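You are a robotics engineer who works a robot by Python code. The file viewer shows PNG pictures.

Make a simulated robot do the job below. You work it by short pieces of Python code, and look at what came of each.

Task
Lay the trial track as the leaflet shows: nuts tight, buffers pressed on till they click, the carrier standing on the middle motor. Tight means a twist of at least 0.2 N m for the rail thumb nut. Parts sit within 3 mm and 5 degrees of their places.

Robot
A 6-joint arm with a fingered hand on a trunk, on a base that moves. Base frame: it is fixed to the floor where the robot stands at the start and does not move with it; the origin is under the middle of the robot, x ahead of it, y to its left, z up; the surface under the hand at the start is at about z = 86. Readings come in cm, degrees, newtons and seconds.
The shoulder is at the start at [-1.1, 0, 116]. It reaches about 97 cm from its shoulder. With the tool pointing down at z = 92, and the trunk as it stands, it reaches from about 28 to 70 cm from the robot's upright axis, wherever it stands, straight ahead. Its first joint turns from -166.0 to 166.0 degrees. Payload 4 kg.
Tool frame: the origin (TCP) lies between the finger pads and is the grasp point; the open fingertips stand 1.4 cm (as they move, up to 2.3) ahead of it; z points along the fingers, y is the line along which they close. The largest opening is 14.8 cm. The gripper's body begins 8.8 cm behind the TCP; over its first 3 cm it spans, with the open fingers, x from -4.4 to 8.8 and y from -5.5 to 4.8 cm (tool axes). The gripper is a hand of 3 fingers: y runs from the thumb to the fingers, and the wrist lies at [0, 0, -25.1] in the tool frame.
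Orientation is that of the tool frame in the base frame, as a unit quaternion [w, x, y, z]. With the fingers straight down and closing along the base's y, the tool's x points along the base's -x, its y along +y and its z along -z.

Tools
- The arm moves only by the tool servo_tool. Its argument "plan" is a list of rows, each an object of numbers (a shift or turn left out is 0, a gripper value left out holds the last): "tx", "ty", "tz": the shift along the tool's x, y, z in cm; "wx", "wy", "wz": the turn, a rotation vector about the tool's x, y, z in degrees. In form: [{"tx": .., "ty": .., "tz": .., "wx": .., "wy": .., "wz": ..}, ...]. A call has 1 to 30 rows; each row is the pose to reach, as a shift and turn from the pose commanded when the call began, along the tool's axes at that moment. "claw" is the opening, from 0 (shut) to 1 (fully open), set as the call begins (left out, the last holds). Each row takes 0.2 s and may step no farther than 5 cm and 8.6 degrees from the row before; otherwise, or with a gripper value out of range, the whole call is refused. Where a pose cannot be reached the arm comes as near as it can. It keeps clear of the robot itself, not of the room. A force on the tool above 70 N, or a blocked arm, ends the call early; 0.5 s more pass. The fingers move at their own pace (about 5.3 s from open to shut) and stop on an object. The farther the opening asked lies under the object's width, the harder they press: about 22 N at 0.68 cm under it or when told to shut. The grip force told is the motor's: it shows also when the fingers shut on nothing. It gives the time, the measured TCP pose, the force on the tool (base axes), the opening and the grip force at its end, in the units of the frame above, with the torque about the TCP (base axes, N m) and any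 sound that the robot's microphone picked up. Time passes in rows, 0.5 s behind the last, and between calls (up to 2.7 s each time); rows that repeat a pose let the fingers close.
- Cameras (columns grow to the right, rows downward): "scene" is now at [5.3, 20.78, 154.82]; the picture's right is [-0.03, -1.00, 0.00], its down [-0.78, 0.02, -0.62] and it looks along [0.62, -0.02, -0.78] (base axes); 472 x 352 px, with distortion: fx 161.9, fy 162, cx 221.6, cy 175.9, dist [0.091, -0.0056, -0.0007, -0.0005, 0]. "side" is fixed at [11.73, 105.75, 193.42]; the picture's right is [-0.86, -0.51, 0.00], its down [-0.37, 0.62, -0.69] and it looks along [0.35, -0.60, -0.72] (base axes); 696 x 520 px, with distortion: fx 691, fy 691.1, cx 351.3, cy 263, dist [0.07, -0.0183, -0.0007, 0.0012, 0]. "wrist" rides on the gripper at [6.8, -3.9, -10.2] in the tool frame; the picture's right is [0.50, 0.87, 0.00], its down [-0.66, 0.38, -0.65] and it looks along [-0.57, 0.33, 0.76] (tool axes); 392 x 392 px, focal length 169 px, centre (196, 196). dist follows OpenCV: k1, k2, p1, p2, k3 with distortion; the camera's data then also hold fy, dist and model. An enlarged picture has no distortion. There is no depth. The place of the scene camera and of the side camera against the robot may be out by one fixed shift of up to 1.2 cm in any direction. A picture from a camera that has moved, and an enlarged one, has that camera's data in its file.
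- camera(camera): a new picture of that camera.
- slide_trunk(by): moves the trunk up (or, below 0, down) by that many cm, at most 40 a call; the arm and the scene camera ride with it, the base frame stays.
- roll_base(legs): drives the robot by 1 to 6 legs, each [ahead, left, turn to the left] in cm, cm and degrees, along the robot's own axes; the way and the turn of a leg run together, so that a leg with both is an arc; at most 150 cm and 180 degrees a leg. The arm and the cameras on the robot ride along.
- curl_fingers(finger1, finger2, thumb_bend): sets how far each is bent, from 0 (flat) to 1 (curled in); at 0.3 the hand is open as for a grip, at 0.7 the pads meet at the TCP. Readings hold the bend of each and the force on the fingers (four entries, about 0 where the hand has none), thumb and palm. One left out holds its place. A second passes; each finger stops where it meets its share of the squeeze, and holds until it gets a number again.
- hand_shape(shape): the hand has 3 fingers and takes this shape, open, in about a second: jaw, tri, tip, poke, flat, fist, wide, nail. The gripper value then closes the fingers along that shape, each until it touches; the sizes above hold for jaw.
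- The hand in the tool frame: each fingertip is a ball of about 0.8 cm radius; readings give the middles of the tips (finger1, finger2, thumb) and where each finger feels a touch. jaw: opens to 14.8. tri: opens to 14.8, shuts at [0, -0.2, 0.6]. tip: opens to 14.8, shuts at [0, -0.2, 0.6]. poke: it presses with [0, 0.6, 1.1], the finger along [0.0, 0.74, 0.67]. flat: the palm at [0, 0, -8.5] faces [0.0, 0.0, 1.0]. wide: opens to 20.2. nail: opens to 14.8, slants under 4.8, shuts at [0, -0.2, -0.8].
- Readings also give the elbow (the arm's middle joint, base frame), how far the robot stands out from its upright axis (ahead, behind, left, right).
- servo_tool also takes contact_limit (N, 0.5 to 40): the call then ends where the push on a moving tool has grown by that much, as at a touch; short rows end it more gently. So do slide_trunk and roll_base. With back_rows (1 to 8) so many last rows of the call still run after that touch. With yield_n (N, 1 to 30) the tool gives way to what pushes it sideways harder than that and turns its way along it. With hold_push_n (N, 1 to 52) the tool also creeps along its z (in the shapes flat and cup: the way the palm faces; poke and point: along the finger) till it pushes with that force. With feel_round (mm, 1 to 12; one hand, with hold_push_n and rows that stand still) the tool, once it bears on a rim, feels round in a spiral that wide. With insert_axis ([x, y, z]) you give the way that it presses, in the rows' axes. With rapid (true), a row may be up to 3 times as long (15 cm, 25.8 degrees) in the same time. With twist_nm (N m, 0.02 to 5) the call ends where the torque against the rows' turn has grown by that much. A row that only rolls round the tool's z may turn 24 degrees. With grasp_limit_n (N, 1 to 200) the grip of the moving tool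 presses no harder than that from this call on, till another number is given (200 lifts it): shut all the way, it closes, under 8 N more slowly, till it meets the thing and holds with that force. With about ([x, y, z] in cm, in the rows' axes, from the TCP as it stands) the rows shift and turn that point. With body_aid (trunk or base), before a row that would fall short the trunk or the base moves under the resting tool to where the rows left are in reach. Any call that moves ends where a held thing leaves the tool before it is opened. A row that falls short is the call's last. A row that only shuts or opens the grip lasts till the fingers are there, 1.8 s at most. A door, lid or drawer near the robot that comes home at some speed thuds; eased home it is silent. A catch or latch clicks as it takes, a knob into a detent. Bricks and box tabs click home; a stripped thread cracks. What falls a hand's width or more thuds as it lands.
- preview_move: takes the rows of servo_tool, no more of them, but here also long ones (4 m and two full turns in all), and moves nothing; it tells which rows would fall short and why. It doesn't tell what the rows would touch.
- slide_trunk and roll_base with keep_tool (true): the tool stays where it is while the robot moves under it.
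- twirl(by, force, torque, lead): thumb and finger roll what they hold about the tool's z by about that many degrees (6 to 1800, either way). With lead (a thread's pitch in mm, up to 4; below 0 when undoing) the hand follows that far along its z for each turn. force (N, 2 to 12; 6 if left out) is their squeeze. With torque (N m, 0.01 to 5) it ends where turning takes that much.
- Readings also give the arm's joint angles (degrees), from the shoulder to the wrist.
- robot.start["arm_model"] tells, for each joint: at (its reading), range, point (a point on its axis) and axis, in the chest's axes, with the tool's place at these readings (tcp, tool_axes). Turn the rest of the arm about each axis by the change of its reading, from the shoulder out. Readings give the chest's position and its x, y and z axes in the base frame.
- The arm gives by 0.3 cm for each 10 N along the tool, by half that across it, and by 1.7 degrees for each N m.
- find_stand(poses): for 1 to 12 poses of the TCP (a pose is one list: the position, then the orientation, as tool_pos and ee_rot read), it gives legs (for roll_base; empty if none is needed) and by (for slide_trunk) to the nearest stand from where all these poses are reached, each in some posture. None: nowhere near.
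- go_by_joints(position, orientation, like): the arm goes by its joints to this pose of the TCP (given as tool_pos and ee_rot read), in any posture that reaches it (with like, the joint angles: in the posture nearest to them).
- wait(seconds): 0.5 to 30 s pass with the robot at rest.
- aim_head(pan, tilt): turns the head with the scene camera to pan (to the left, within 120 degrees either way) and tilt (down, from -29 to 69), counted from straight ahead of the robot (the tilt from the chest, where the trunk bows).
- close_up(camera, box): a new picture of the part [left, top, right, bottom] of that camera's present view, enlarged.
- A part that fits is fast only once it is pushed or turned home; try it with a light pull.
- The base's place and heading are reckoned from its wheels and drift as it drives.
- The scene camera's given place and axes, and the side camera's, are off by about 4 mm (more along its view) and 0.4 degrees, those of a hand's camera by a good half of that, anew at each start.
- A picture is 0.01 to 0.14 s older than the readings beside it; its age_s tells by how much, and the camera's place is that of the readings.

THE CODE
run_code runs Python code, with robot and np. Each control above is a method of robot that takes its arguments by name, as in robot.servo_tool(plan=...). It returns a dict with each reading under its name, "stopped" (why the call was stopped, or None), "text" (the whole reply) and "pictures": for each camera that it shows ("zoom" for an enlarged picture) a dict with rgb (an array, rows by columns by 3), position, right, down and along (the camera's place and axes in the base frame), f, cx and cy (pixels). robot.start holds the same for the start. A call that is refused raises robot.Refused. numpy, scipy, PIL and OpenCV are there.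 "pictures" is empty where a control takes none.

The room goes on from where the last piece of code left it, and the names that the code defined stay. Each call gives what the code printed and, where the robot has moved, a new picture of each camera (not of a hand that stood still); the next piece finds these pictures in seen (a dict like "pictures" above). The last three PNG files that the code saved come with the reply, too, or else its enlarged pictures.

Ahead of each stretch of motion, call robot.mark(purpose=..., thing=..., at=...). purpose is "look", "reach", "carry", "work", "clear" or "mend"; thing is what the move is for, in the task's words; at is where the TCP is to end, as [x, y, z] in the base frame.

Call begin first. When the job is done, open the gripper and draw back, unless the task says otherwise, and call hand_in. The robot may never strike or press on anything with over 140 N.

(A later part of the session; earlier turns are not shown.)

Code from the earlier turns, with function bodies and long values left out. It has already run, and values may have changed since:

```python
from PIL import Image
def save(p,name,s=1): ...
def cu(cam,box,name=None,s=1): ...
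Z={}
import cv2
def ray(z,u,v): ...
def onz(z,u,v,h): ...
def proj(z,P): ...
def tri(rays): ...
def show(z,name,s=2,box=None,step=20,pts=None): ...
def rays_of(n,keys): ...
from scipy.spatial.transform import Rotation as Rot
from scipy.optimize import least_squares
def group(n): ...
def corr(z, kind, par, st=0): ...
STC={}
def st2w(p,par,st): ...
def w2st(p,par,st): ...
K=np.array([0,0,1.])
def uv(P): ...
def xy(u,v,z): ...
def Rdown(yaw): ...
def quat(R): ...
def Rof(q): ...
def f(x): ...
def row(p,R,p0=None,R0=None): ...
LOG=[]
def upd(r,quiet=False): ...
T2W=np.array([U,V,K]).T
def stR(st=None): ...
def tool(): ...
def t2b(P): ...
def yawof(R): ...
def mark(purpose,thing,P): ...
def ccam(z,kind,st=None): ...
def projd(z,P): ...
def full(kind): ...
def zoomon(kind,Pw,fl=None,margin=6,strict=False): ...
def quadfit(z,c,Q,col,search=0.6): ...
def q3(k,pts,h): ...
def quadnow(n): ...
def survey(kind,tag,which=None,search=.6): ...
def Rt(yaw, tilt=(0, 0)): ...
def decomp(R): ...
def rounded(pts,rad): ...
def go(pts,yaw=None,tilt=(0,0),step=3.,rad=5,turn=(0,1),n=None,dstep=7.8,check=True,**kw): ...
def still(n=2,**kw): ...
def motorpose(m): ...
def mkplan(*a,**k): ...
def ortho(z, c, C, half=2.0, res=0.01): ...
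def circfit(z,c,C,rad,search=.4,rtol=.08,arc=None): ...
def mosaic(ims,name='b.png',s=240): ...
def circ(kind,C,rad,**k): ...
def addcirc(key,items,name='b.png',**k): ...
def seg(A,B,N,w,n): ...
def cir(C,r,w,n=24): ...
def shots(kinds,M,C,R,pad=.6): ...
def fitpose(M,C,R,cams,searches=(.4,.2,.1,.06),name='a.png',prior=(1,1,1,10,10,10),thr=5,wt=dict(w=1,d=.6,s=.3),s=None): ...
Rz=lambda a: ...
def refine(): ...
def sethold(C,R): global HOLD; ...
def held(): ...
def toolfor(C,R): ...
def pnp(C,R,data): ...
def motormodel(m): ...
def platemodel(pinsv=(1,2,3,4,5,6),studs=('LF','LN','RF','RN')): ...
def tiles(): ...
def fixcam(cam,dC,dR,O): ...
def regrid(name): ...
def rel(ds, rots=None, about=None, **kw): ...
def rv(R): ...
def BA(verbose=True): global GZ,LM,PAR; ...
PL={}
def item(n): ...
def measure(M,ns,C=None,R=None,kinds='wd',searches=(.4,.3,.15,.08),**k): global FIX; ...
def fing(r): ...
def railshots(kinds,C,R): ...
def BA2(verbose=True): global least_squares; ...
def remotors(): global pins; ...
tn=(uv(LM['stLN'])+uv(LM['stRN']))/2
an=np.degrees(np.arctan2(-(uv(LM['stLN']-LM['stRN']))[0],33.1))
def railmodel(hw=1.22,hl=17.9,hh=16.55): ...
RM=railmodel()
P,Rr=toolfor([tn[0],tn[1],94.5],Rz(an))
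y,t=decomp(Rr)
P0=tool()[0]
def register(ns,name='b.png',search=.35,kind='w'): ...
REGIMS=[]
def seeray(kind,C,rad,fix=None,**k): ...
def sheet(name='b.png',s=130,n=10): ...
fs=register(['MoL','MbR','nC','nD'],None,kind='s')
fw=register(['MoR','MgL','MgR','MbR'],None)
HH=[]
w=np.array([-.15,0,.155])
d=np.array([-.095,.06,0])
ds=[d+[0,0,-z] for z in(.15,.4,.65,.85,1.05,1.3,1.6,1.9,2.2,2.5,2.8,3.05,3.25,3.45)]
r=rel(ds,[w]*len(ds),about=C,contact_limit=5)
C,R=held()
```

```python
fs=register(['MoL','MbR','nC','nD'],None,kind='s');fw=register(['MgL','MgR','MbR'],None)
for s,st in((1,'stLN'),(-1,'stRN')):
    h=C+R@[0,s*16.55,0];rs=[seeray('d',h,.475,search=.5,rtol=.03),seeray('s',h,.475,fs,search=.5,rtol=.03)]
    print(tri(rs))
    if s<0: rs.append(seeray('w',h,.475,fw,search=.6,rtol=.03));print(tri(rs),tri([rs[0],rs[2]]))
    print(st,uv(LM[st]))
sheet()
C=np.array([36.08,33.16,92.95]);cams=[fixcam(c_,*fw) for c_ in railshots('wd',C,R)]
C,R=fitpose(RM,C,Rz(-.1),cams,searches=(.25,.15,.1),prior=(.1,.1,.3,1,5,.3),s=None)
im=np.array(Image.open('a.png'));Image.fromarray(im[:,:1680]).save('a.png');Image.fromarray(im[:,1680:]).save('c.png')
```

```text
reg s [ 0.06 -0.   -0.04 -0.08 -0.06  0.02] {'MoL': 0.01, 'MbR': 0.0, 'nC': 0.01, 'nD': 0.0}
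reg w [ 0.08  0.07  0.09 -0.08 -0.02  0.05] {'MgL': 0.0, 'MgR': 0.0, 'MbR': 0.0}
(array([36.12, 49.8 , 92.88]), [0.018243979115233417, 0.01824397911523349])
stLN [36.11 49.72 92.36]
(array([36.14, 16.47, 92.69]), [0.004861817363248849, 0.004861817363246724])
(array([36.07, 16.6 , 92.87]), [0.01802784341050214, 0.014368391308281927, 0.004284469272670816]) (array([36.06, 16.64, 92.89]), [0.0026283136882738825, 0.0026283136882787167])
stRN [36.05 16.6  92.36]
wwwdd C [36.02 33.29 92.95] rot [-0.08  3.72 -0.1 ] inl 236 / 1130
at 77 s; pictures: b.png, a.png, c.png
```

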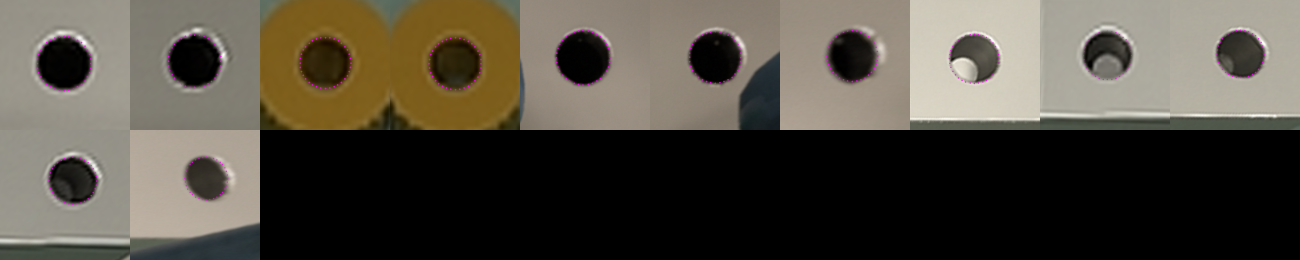

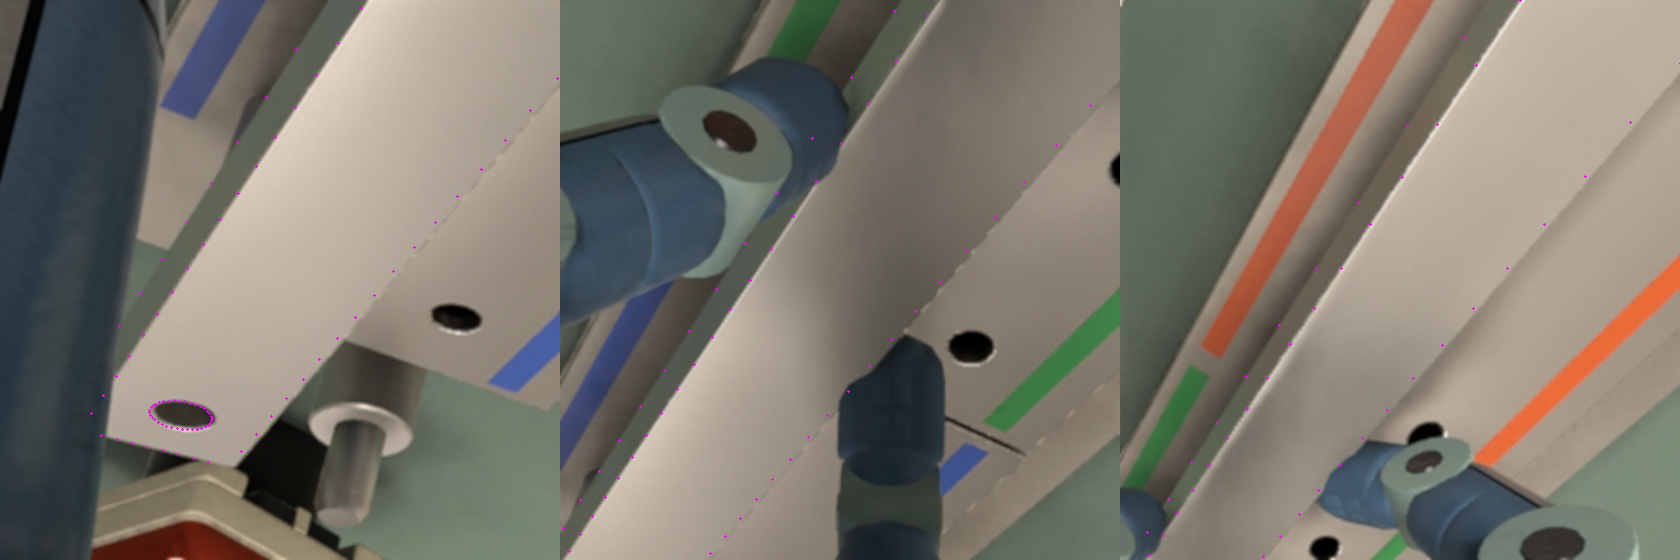

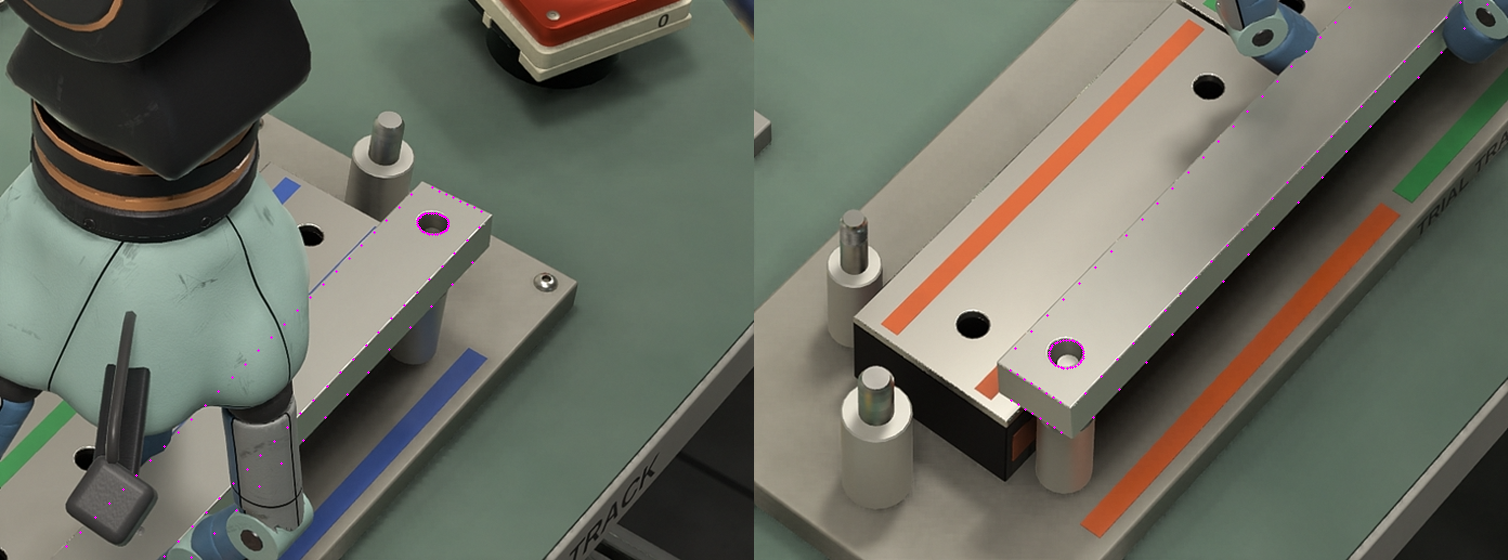

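```python
w=np.array([0,-3.2,0]);d=np.array([.02,-.08,0])
ds=[d+[0,0,-z] for z in(0,.15,.4,.65,.9,1.15,1.4,1.6,1.8)]
r=rel(ds,[w*.6]+[w]*(len(ds)-1),about=C+[0,0,-.5],contact_limit=6);fing(r)
refine();C,R=held();print(C)
show(zoomon('d',[xy(33,46,88),xy(40,53,93)]),'a.png',1,step=0);show(zoomon('d',[xy(33,13,88),xy(40,20,93)]),'b.png',1,step=0)
```

```text
t 78.7 uv [35.51 32.99 92.45] yaw -0.20 tilt [-1.84 -0.4 ] F [-0.6, 0.3, -3.6] T [-0.02, 0.03, -0.02] w 3.67 g 8.7 stop stopped in row 7: the force on the tool changed by as much as was asked; the commanded pose now lies on the row's line, as far along as the tool got
[4.4, 4.3, 0.0, 0.0, 8.5, 0.0] [[3.64, 2.51, 0.59], [-3.59, 2.48, 0.64], [0.02, -1.32, 0.75]] [[3.61, 1.85, 0.56], [-3.56, 1.89, 0.73], [0.01, -0.73, 0.71]] [0.51, 0.51, 0.69]
[35.93 33.12 92.12]
at 79 s; pictures: scene, wrist, side, a.png, b.png
```

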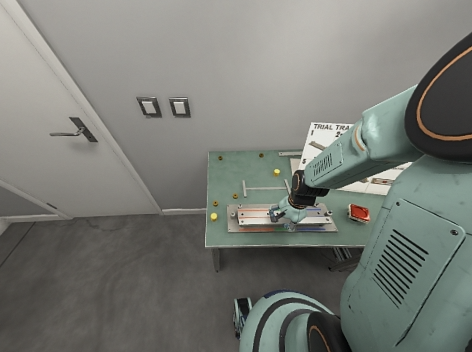

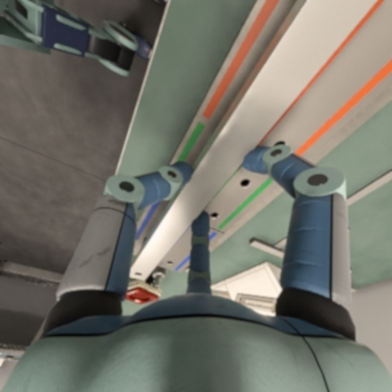

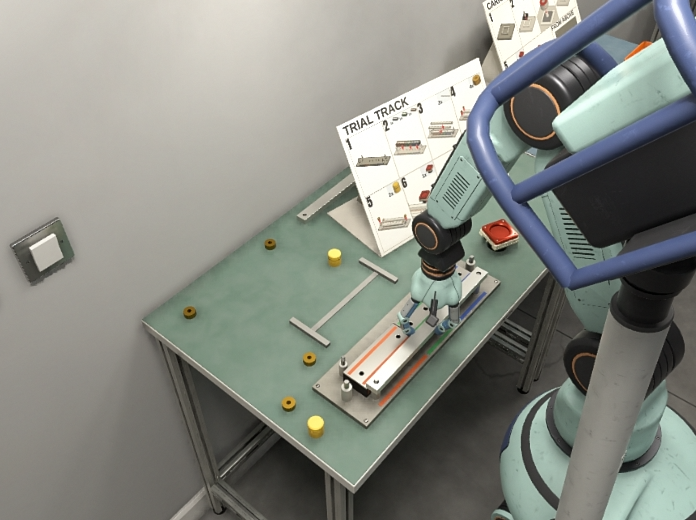

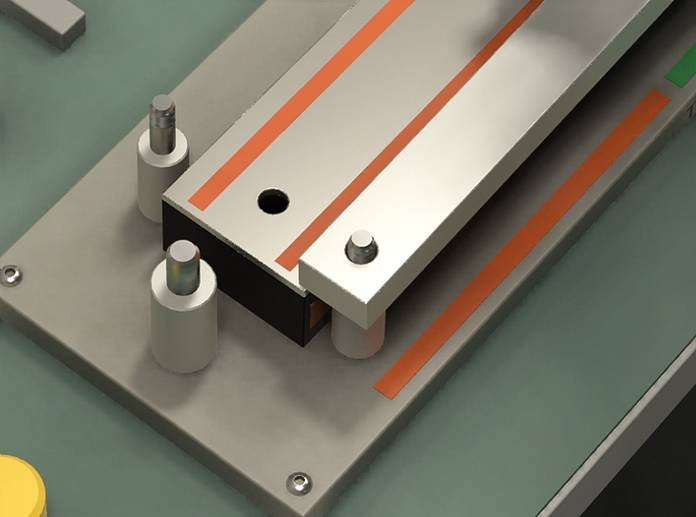

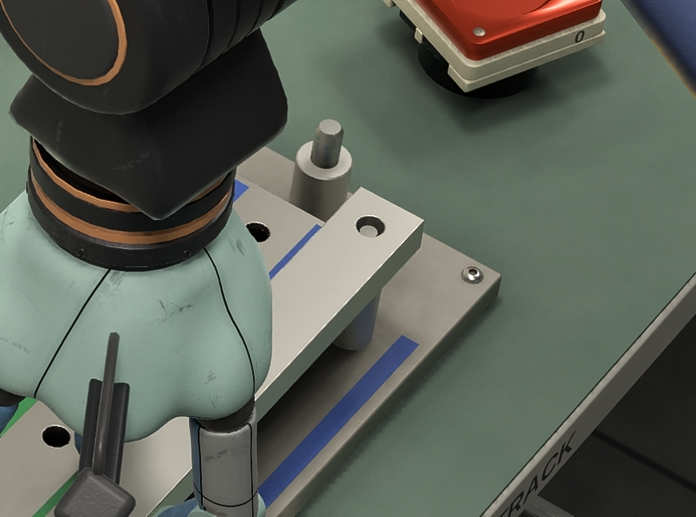

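```python
fs=register(['MoL','MbR','nC','nD'],None,kind='s');fw=register(['MgL','MgR','MbR'],None)
for s,st,zz in((1,'stLN',91.95),(-1,'stRN',92.55)):
    h=uv(LM[st]);h[2]=zz;rs=[seeray('d',h,.475,search=.3,rtol=.03),seeray('s',h,.475,fs,search=.3,rtol=.03)]
    print(tri(rs))
    if s<0: rs.append(seeray('w',h,.475,fw,search=.6,rtol=.03));print(tri(rs),tri([rs[0],rs[2]]))
    print(st,uv(LM[st]))
sheet()
C=np.array([36.08,33.16,92.25]);R=Rot.from_rotvec(np.radians([-1,0,-.1])).as_matrix();cams=[fixcam(c_,*fw) for c_ in railshots('wd',C,R)]
C,R=fitpose(RM,C,R,cams,searches=(.25,.15,.1),prior=(.1,.1,.3,1,5,.3),s=None)
im=np.array(Image.open('a.png'));Image.fromarray(im[:,:1680]).save('a.png');Image.fromarray(im[:,1680:]).save('c.png')
```

```text
reg s [ 0.06 -0.01 -0.05 -0.08 -0.05  0.02] {'MoL': 0.01, 'MbR': 0.01, 'nC': 0.01, 'nD': 0.0}
reg w [-0.03  0.05  0.1  -0.08 -0.01 -0.  ] {'MgL': 0.0, 'MgR': 0.0, 'MbR': 0.0}
(array([36.09, 49.69, 91.65]), [0.007895059809807436, 0.007895059809785075])
stLN [36.11 49.72 92.36]
(array([36.1 , 16.38, 92.37]), [0.002767012863519166, 0.0027670128635195845])
(array([36.04, 16.49, 92.52]), [0.016569793378017124, 0.011461056492306292, 0.009543427994125933]) (array([36.03, 16.53, 92.53]), [0.008481993736383253, 0.00848199373637882])
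stRN [36.05 16.6  92.36]
wwwdd C [35.89 33.47 92.45] rot [-0.91  0.06  0.15] inl 216 / 1130
at 79 s; pictures: b.png, a.png, c.png
```

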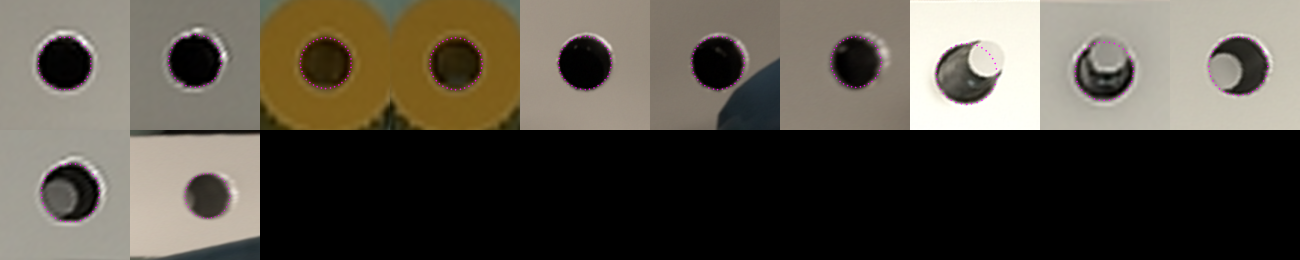

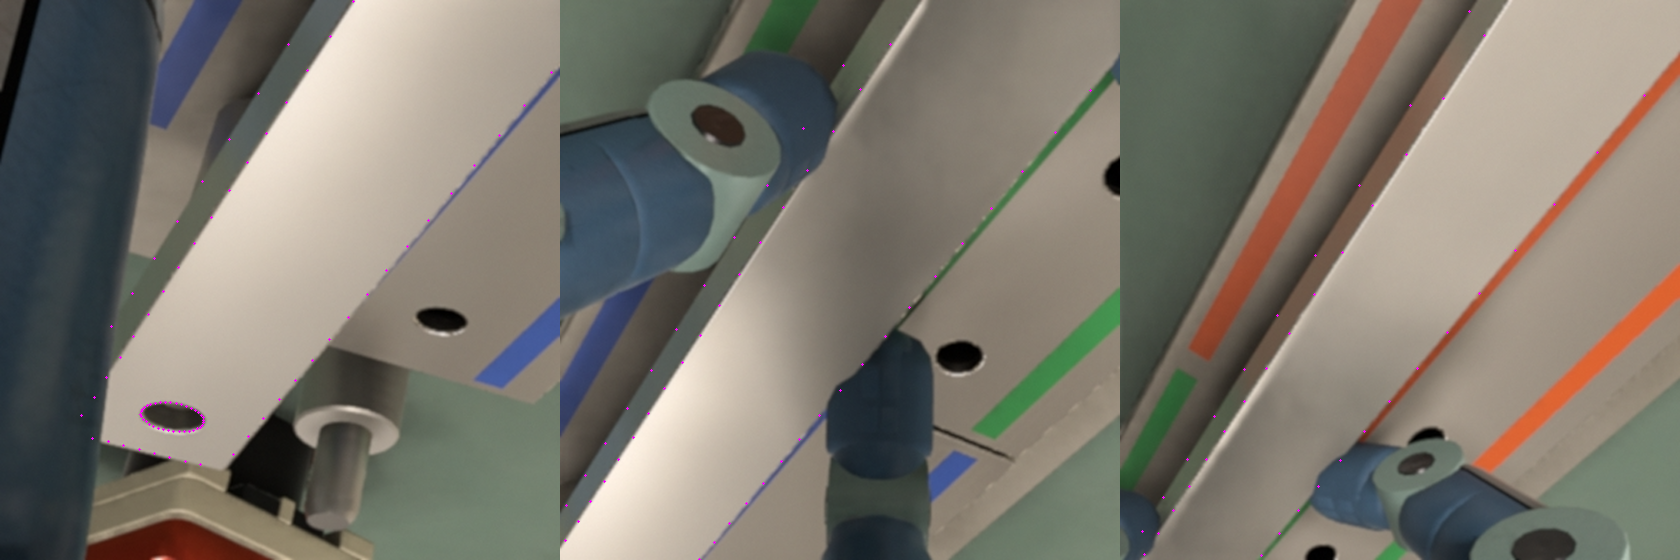

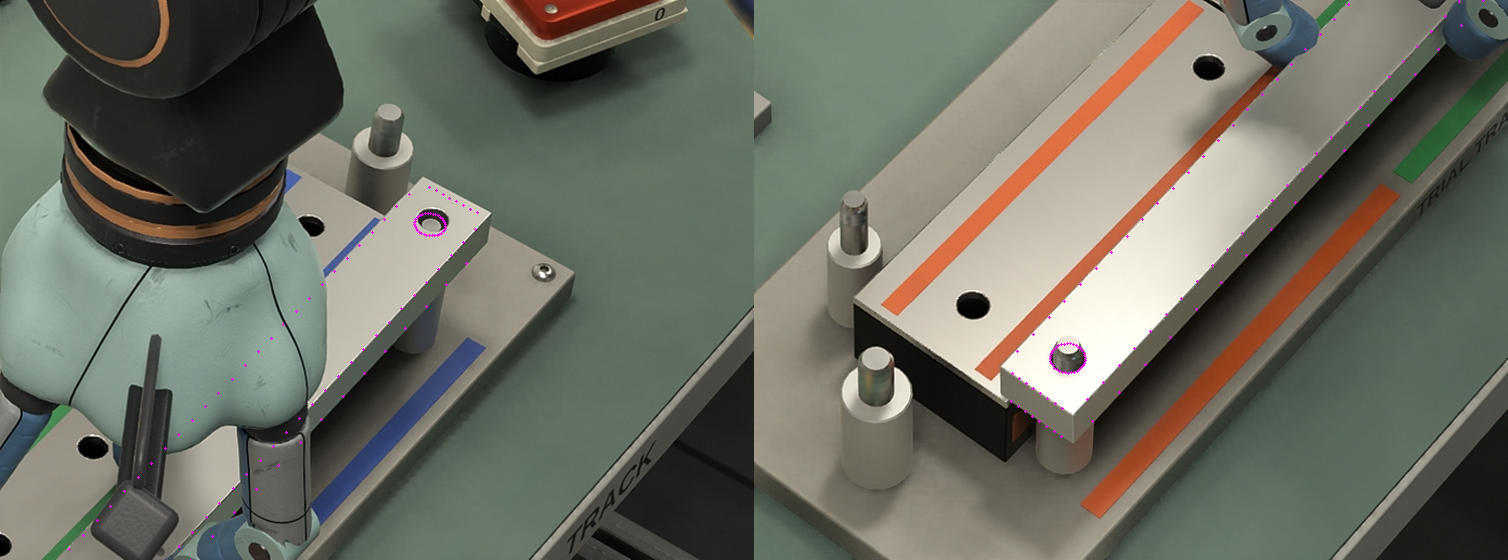

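```python
C=np.array([36.06,33.11,92.14]);w=np.array([1.3,0,0]);d=np.array([.02,.05,0])
ds=[d+[0,0,-z] for z in(.15,.35,.55,.7,.85,.95)]
r=rel(ds,[w*.5]+[w]*(len(ds)-1),about=C+[0,0,-.6],contact_limit=8);fing(r)
refine();C,R=held();print(C)
show(zoomon('d',[xy(33,46,88),xy(40,53,93)]),'a.png',1,step=0);show(zoomon('d',[xy(33,13,88),xy(40,20,93)]),'b.png',1,step=0)
```

```text
t 80.5 uv [35.56 33.03 91.9 ] yaw -0.09 tilt [-1.77  0.75] F [0.1, 0.2, -3.0] T [0.05, -0.04, -0.01] w 3.67 g 9.0 stop stopped in row 6: the force on the tool changed by as much as was asked; the commanded pose now lies on the row's line, as far along as the tool got
[4.6, 4.6, 0.0, 0.1, 8.8, 0.1] [[3.64, 2.44, 0.62], [-3.59, 2.48, 0.64], [0.02, -1.32, 0.75]] [[3.61, 1.9, 0.66], [-3.64, 1.89, 0.68], [0.03, -0.68, 0.66]] [0.51, 0.51, 0.69]
[35.98 33.16 91.57]
at 80 s; pictures: scene, wrist, side, a.png, b.png
```

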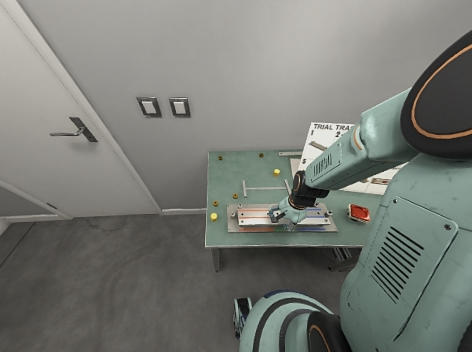

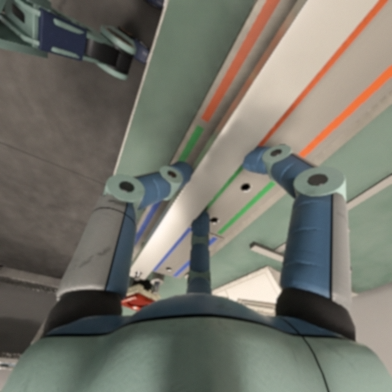

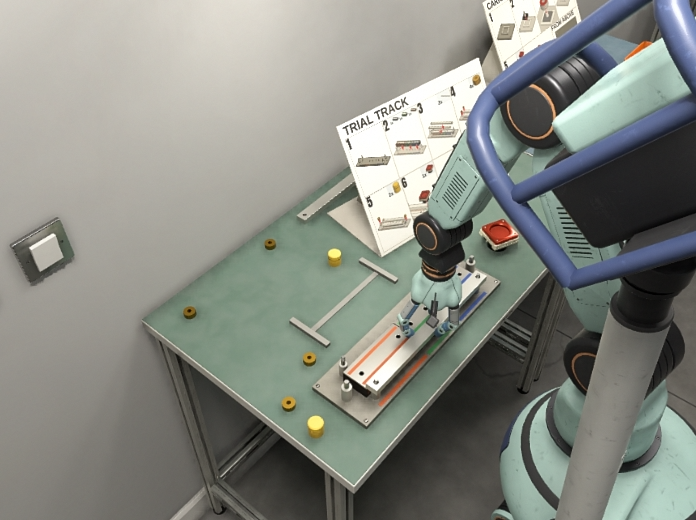

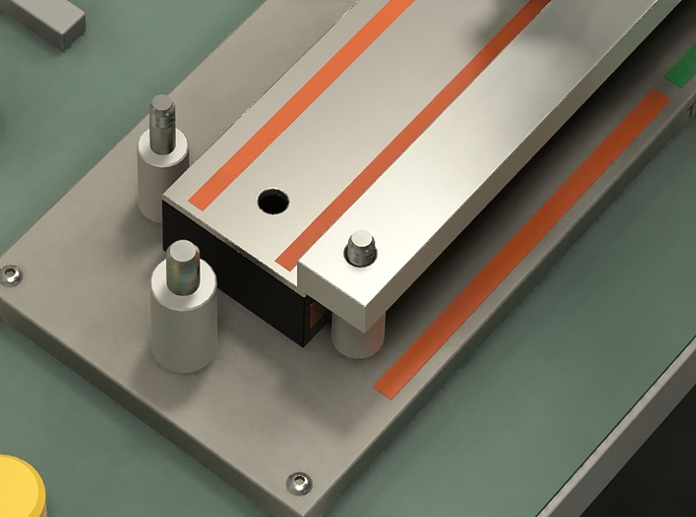

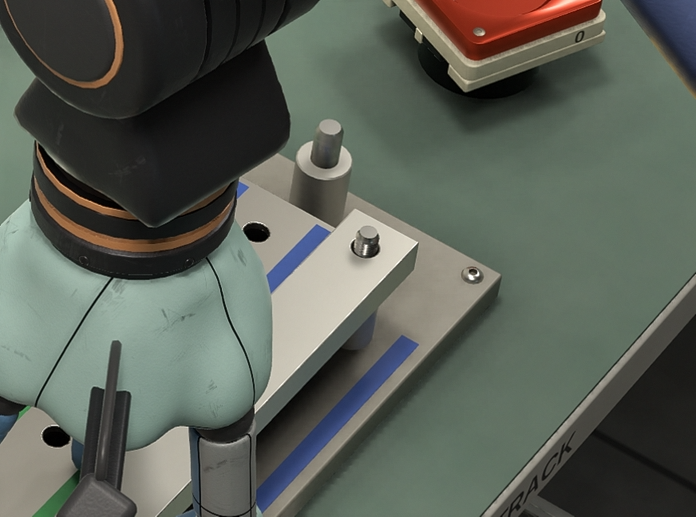

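```python
for l in LOG[-12:]: 
    b=uv([*l['robot x, y, heading'][:2],0]);p=uv(l['tool_pos']);print(l['time_s'],round(p[0]-b[0],1),l['stands out'],l['bend'])
z=full('w');c=ccam(z,'w');P0,R0=tool()
for nm,px,ang in(('thumb',(125,187),-90),('f1',(318,180),30),('f1 outer',(345,178),30),('f1 j2',(276,153),30)):
    o,d=ray(c,*px);o=R0.T@(T2W.T@o-P0);d=R0.T@T2W.T@d;e=np.array([np.cos(np.radians(ang)),np.sin(np.radians(ang)),0]);n=np.cross(e,K);n*=np.sign(n@o)
    q=o+d*(.75-n@o)/(n@d);print(nm,q@e,q[2])
Z['dS']=cu('side',[0,205,116,292]);Z['sS']=cu('scene',[130,85,208,143]);show(Z['dS'],'a.png',1.5,step=0);show(Z['sS'],'b.png',2.4,step=0)
Z['dL']=cu('side',[290,100,406,187]);show(Z['dL'],'c.png',1.5,step=0)
```

```text
59.1 68.8 [73.5, 26.0, 33.7, 26.0] [0.56, 0.56, 0.55]
61.1 68.8 [73.5, 26.0, 33.7, 26.0] [0.55, 0.55, 0.55]
63.6 68.7 [73.5, 26.0, 33.7, 26.0] [0.71, 0.71, 0.59]
64.9 68.8 [73.5, 26.0, 33.7, 26.0] [0.56, 0.58, 0.58]
65.8 68.7 [73.5, 26.0, 33.7, 26.0] [0.55, 0.54, 0.65]
67.4 69.0 [73.6, 26.0, 33.7, 26.0] [0.52, 0.52, 0.52]
68.7 68.9 [73.5, 26.0, 33.7, 26.0] [0.51, 0.51, 0.68]
69.9 69.1 [73.6, 26.0, 33.7, 26.0] [0.51, 0.51, 0.69]
74.4 31.8 [38.8, 26.0, 33.7, 26.0] [0.51, 0.51, 0.69]
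76.8 31.7 [38.6, 26.0, 33.7, 26.0] [0.51, 0.51, 0.69]
78.7 31.8 [37.3, 26.0, 33.7, 26.0] [0.51, 0.51, 0.69]
80.5 31.8 [37.4, 26.0, 33.7, 26.0] [0.51, 0.51, 0.69]
thumb 4.57766946076084 -3.5550699345191834
f1 6.361971928634529 -4.225072549086488
f1 outer 7.1287282060188035 -4.627860353670483
f1 j2 5.704879492928353 -1.0727518864266088
at 80 s; pictures: a.png, b.png, c.png
```

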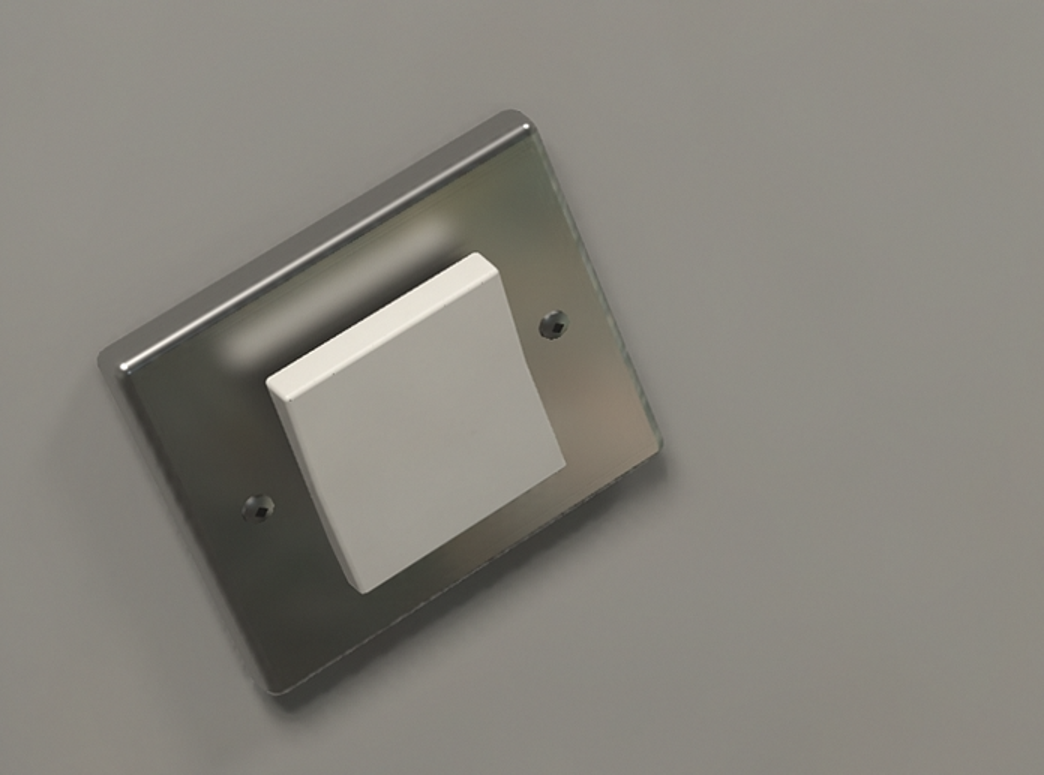

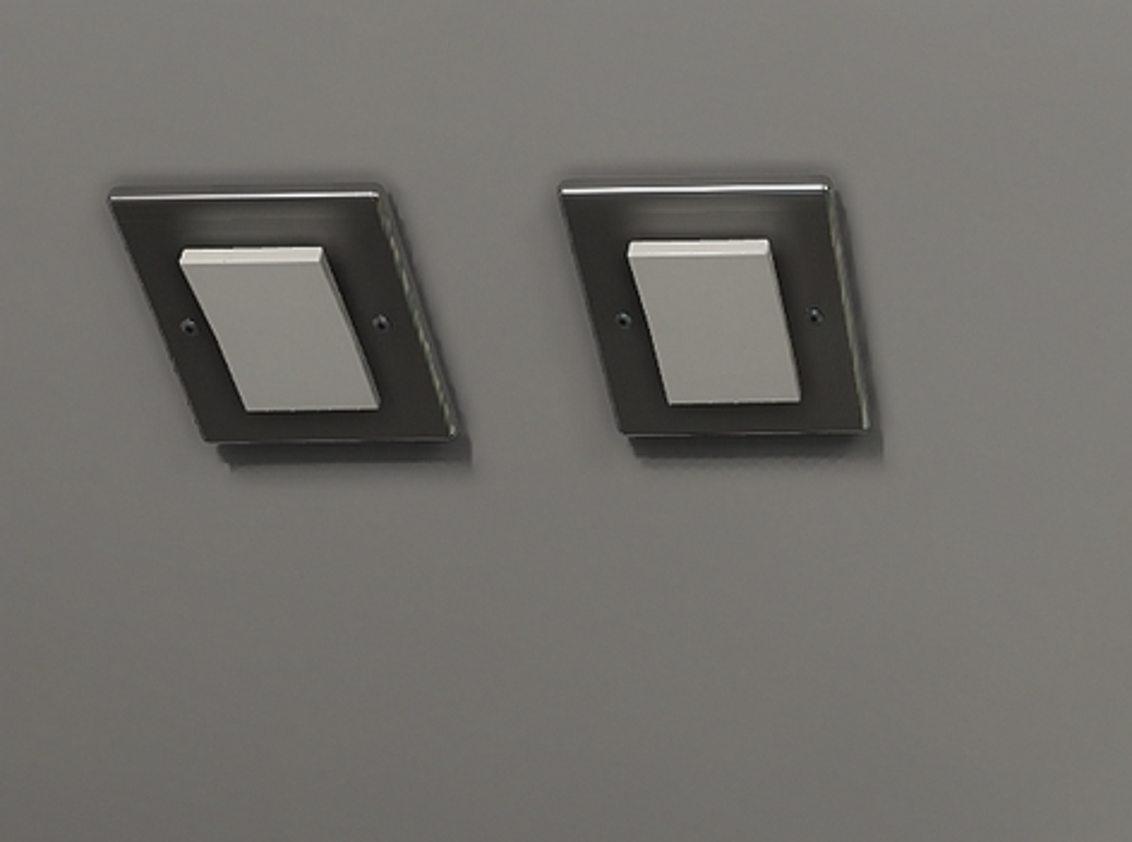

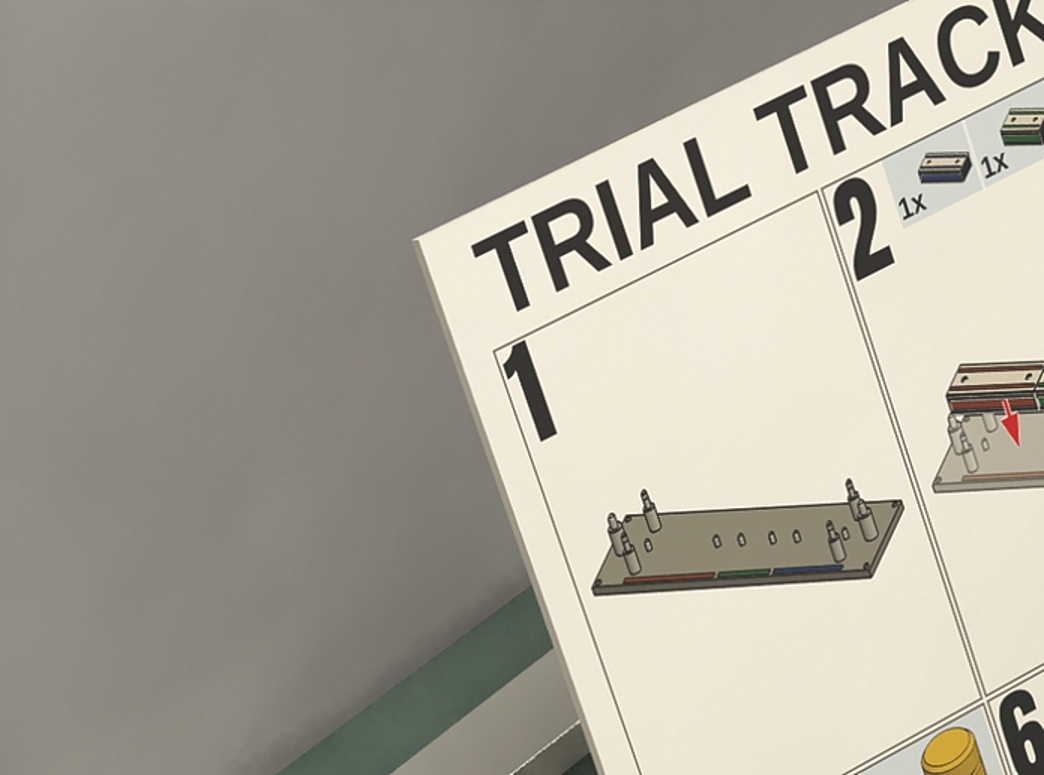

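```python
cd=ccam(Z['dS'],'d');cs=ccam(Z['sS'],'s')
for a,b in(((259,509),(624,320)),((555,325),(814,316)),((267,380),(629,241)),((478,253),(768,239))):
    P,e=tri([ray(cd,a[0]/1.5-.5,a[1]/1.5-.5),ray(cs,b[0]/2.4-.5,b[1]/2.4-.5)]);print(uv(P),e)
S0=corr(robot.start['pictures']['scene'],'s',PAR,0)
print(uv(tri([ray(ccam(Z['dL'],'d'),418/1.5,239/1.5),ray(S0,249.3,117)])[0]))
print(uv(onz(ccam(Z['d3'],'d'),373/1.5,470/1.5,86.1)))
cw=ccam(Z['wR2'],'w');print('far hole',uv(onz(cw,389/2,477/2,87.33)),'strut',uv(onz(cw,396/2,286/2,86.2)),uv(LM['r2L']),uv(LM['nB']),uv(LM['nA']))
```

```text
[ 84.05  79.64 114.21] [0.0026083489626456506, 0.002608348962658212]
[ 83.97  73.48 114.28] [0.00243950142788514, 0.00243950142788243]
[ 83.51  78.73 117.12] [0.005227515996971879, 0.005227515996974452]
[ 83.56  74.41 117.06] [0.017093284534452143, 0.01709328453446413]
[ 72.02  18.03 112.6 ]
[76.46 16.96 86.1 ]
far hole [ 79.7  -12.1   87.33] strut [73.97  8.56 86.2 ] [79.19 21.72 87.33] [79.01 33.34 87.14] [77.64 57.9  87.14]
at 80 s; pictures: none, as the robot has not moved
```

```python
P0=tool()[0];mark('clear','first rail',P0+[0,0,4])
r=rel([[0,0,-.05],[0,0,-.05],[0,0,-.05],[.1,0,0],[.3,0,0]],claw=.62);fing(r)
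assert max(r['finger forces'])<2
def Rlean(al,psi): return Rz(psi)@Rot.from_rotvec(np.radians([-al,0,0])).as_matrix()@Rdown(-30)
RL=Rlean(30,17);yL,tL=decomp(RL);print(yL,tL,RL[:,2])
def pinch2tcp(Q,R,r_): return np.array(Q,float)-R@np.array([.433*r_,-.25*r_,.6])
P=pinch2tcp([66.5,30,94],RL,3.1);mark('reach','second rail',pinch2tcp([79.2,20,87],RL,3.1))
P0=tool()[0]
r=go([P0+[.4,0,5],P],yaw=yL,tilt=tL,rad=3,turn=(.15,.95))
r=robot.roll_base(legs=[[7.5,.5,0]])
STN=2;STC[2]=r['robot x, y, heading'][:2];c1=st2w([*STC[2],0],PAR,1);PAR['st2']=np.array([c1[0]-STC[2][0],c1[1]-STC[2][1],PAR['st1'][2]])
upd(r);print(r['text']);show(full('w'),'a.png',2,step=0)
```

```text
t 83.4 uv [35.74 33.17 91.9 ] yaw -0.26 tilt [-1.76  0.59] F [0.3, 0.4, 0.0] T [0.0, -0.02, -0.02] w 9.53 g 0.0 stop None
[0.0, 0.0, 0.0, 0.0, 0.1, 0.0] [[4.67, 2.72, 0.49], [-4.65, 2.78, 0.46], [0.04, -5.41, 0.53]] None [0.45, 0.45, 0.44]
-12.999999999999995 [  8.77 -28.69] [ 0.15 -0.48 -0.87]
t 86.6 uv [66.84 29.06 95.37] yaw -9.47 tilt [  8.56 -27.25] F [0.5, 0.1, -0.7] T [0.03, 0.01, 0.01] w 9.52 g 0.1 stop None
t 88.0 uv [74.28 29.28 95.38] yaw -9.65 tilt [  8.53 -27.12] F [0.4, 0.0, -0.2] T [-0.01, 0.01, 0.03] w 9.52 g 0.1 stop None
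time_s: 88.0
tool_pos: [78.1, 16.46, 95.38]
ee_rot: [0.231, 0.805, 0.535, -0.112]
wrist_force: [0.4, 0.0, -0.2]
wrist_torque: [-0.01, 0.01, 0.03]
width: 9.52
grasp_force: 0.1
shape: jaw
bend: [0.45, 0.45, 0.44]
finger forces: [0.0, 0.1, 0.0, 0.0, 0.0, 0.1]
fingertips: [[4.67, 2.72, 0.49], [-4.65, 2.78, 0.46], [0.04, -5.41, 0.53]]
joint angles: [-2.8, 46.1, 0.0, 79.3, -40.0, 49.1, 42.5]
elbow: [47.77, 32.42, 136.47]
trunk travel left (down, up): [-30.8, 0.9]
robot x, y, heading: [17.63, 35.69, -9.6]
stands out: [68.6, 26.0, 33.7, 26.0]
chest position: [13.65, 36.62, 116.29]
chest axes: [[0.9822, -0.1669, -0.0864], [0.1675, 0.9859, -0.0001], [0.0852, -0.0144, 0.9963]]
head pan, tilt: [-1.5, 51.5]
at 88 s; pictures: scene, wrist, side, a.png
```

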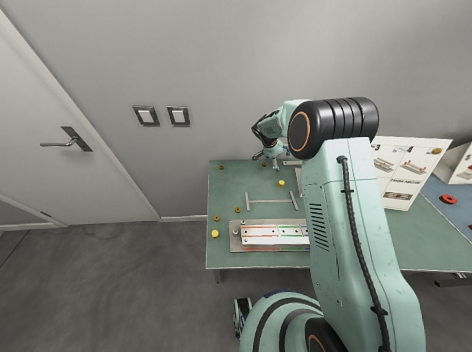

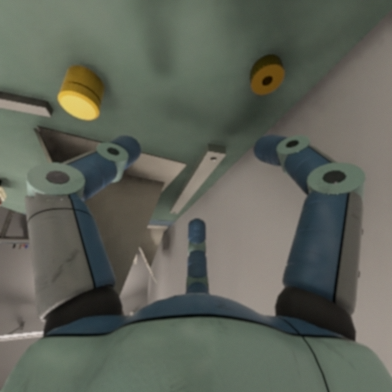

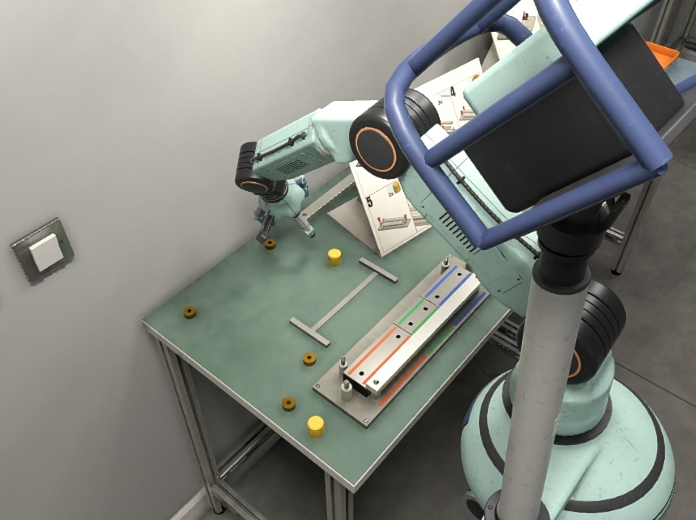

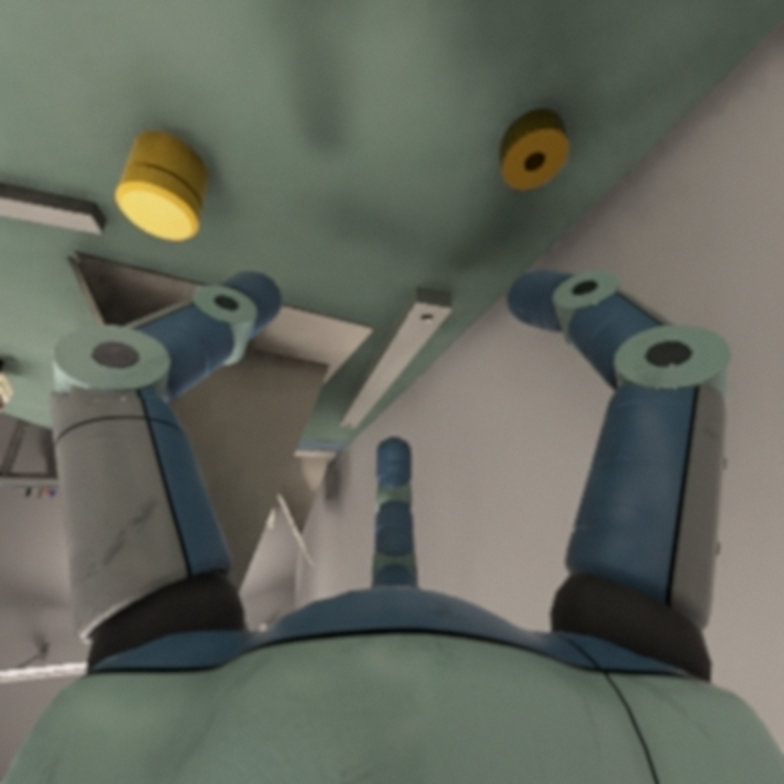

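```python
def rebase(verbose=False):
    p=uv(LM['p3']);BA2(verbose)
    for n in PL: PL[n]=(PL[n][0]+(uv(LM['p3'])-p),*PL[n][1:])
    remotors();print({k:v.round(2) for k,v in PAR.items() if k[:2]=='st'})
addcirc('w7',dict(nB=.42,r2L=.475),search=.6,name='b.png');addcirc('s7',dict(nA=.42,nC=.42,nD=.42),search=.6,name='c.png')
rebase();refine()
h,_,_=circ('w',uv(LM['r2L']),.475);print(h,uv(LM['r2L']),circ('w',uv(LM['nB']),.42)[0]-uv(LM['nB']))
Q=np.array([h[0]+.02,19.8,87.0]);P=pinch2tcp(Q,RL,3.0);print(P)
def outline(P,R,rs=(3.1,3.1,3.1)):
    o={}
    for nm,a,r_ in zip(('f1','f2','th'),(30,150,-90),rs):
        e=np.array([np.cos(np.radians(a)),np.sin(np.radians(a)),0]);o[nm]=P+R@(e*r_+[0,0,.6]);o[nm+'k']=P+R@(e*(3.8+.58*r_)+[0,0,-3.9])
    o['cam']=P+R@[7.5,-4.3,-10.5];o['body']=P+R@[0,0,-10];o['wrist']=P+R@[0,0,-25.1];return o
print(outline(P,RL))
```

```text
nB [79.05 33.23 87.14] d [ 0.03 -0.12  0.  ] r 0.43
r2L [79.2  21.61 87.33] d [ 0.01 -0.11  0.  ] r 0.47
nA [77.72 57.83 87.14] d [ 0.08 -0.08  0.  ] r 0.42
nC [51.25 51.02 87.14] d [ 0.09 -0.03  0.  ] r 0.43
nD [47.43 60.8  87.14] d [ 0.09 -0.03  0.  ] r 0.43
{'st1': array([-0.22, -0.06,  0.42]), 'st2': array([-0.26, -0.  ,  0.52])}
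[79.18 21.71 87.33] [79.19 21.72 87.33] [-0.   -0.01  0.  ]
[79.49 18.84 88.27]
{'f1': array([81.76, 20.63, 86.97]), 'f1k': array([82.85, 24.44, 90.25]), 'f2': array([80.37, 15.99, 89.3 ]), 'f2k': array([80.34, 16.07, 94.45]), 'th': array([76.62, 19.06, 86.97]), 'thk': array([73.58, 21.61, 90.25]), 'cam': array([75.8 , 31.03, 93.04]), 'body': array([78.03, 23.63, 96.93]), 'wrist': array([ 75.83,  30.85, 110.01])}
at 88 s; pictures: b.png, c.png
```

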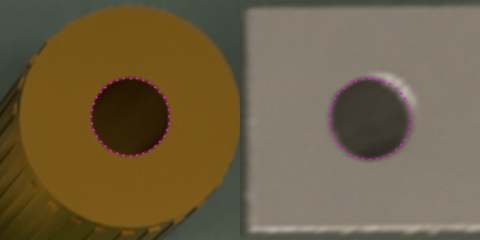

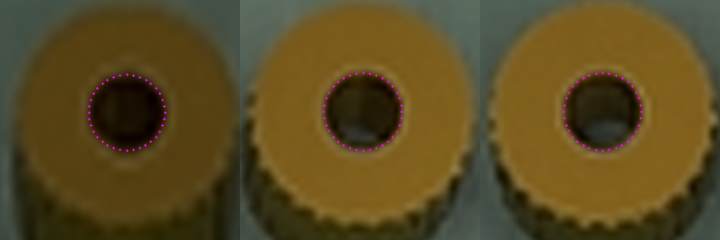

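```python
r=go([P+[-.2,1,4],P+[0,0,2.0]],yaw=yL,tilt=tL,rad=2,step=1.6,claw=.31);fing(r)
show(full('w'),'a.png',2,step=0)
refine();h,_,_=circ('w',uv(LM['r2L']),.475);P0,R0=tool();tips=P0+np.array(r['fingertips'])@R0.T;print(h,tips)
```

```text
t 90.4 uv [79.42 19.01 90.42] yaw -9.38 tilt [  8.35 -27.62] F [-0.2, 0.4, 0.3] T [0.0, -0.03, 0.01] w 4.52 g 0.0 stop None
[0.0, 0.0, 0.1, 0.0, 0.0, 0.0] [[2.67, 1.49, 0.58], [-2.6, 1.57, 0.59], [-0.04, -3.04, 0.64]] None [0.58, 0.58, 0.58]
[79.22 21.79 87.33] [[81.62 20.79 89.13]
 [80.33 16.23 91.43]
 [76.6  19.16 89.12]]
at 90 s; pictures: scene, wrist, side, a.png
```

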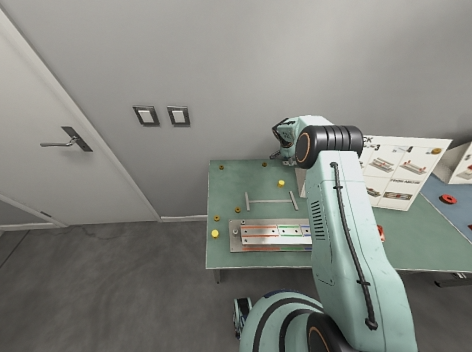

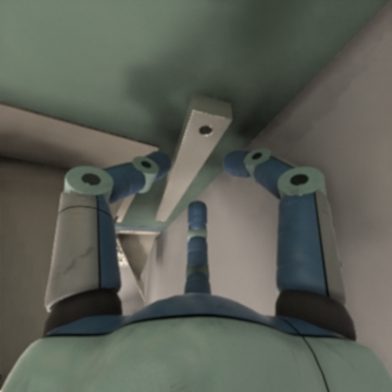

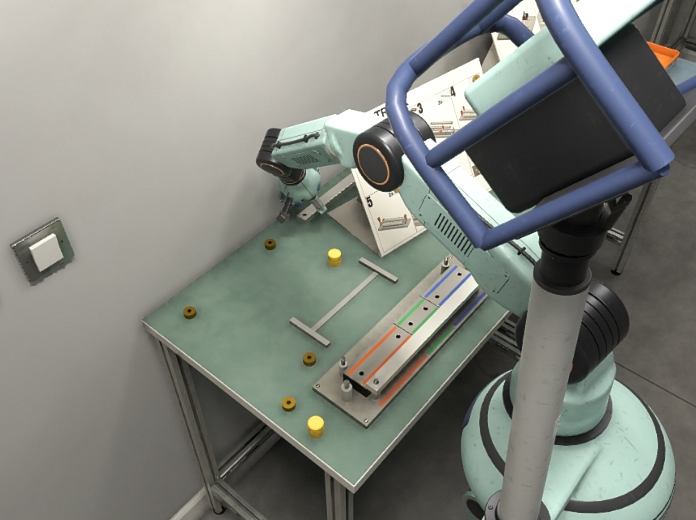

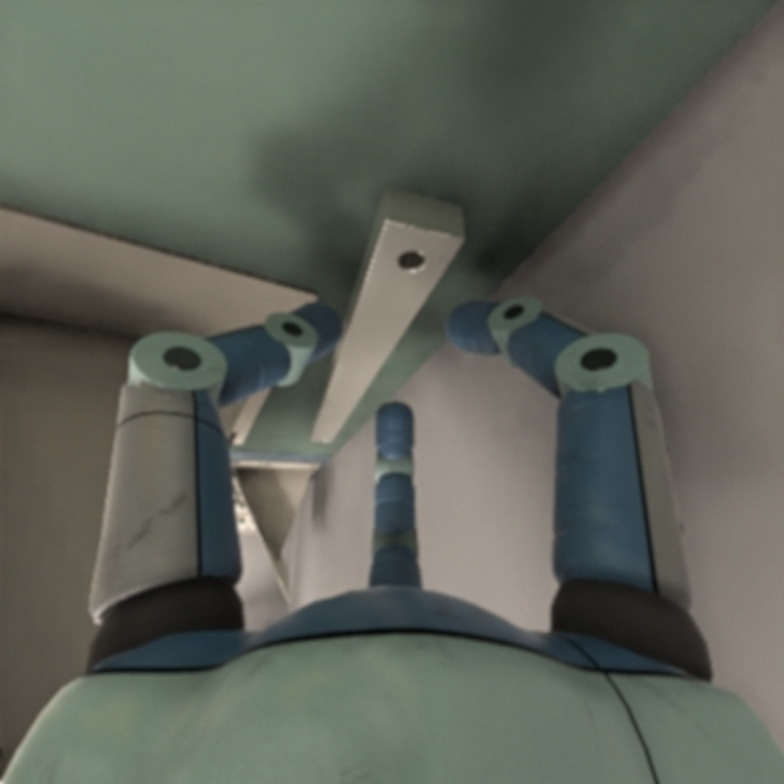

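```python
r=rel([[.1,0,-z] for z in(.4,.9,1.3,1.6,1.85,2.05,2.25,2.45,2.6)],contact_limit=3);fing(r)
P0,R0=tool();print(P0+np.array(r['fingertips'])@R0.T)
assert (P0+np.array(r['fingertips'])@R0.T)[0,2]<87.3
r=upd(robot.curl_fingers(finger1=.68,thumb_bend=.68));fing(r)
P0,R0=tool();print(P0+np.array(r['fingertips'])@R0.T)
z=cu('wrist',[110,80,290,260]);show(z,'a.png',2,step=0)
```

```text
t 92.6 uv [79.64 18.96 88.31] yaw -9.38 tilt [  8.35 -27.62] F [-0.3, -0.1, -0.3] T [-0.02, 0.0, -0.02] w 4.53 g 0.0 stop stopped in row 9: the force on the tool changed by as much as was asked; the commanded pose now lies on the row's line, as far along as the tool got
[0.0, 0.0, 0.1, 0.0, 0.5, 0.0] [[2.67, 1.49, 0.58], [-2.6, 1.57, 0.59], [-0.04, -3.04, 0.64]] [None, None, [0.54, -3.28, 1.43]] [0.58, 0.58, 0.57]
[[81.83 20.74 87.01]
 [80.56 16.18 89.33]
 [76.82 19.09 87.02]]
t 93.7 uv [79.58 18.98 88.41] yaw -9.29 tilt [  8.37 -27.6 ] F [-0.2, 0.6, 3.9] T [0.05, 0.11, -0.01] w 2.38 g 6.2 stop None
[3.9, 0.0, 0.1, 0.1, 7.3, 0.0] [[1.5, 0.96, 0.83], [-2.6, 1.57, 0.59], [0.07, -2.51, 0.96]] [[1.37, 0.44, 0.75], None, [0.23, -2.4, 1.42]] [0.63, 0.58, 0.64]
[[81.   19.72 87.28]
 [80.5  16.2  89.43]
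 [77.33 18.97 86.93]]
at 94 s; pictures: scene, wrist, side, a.png
```

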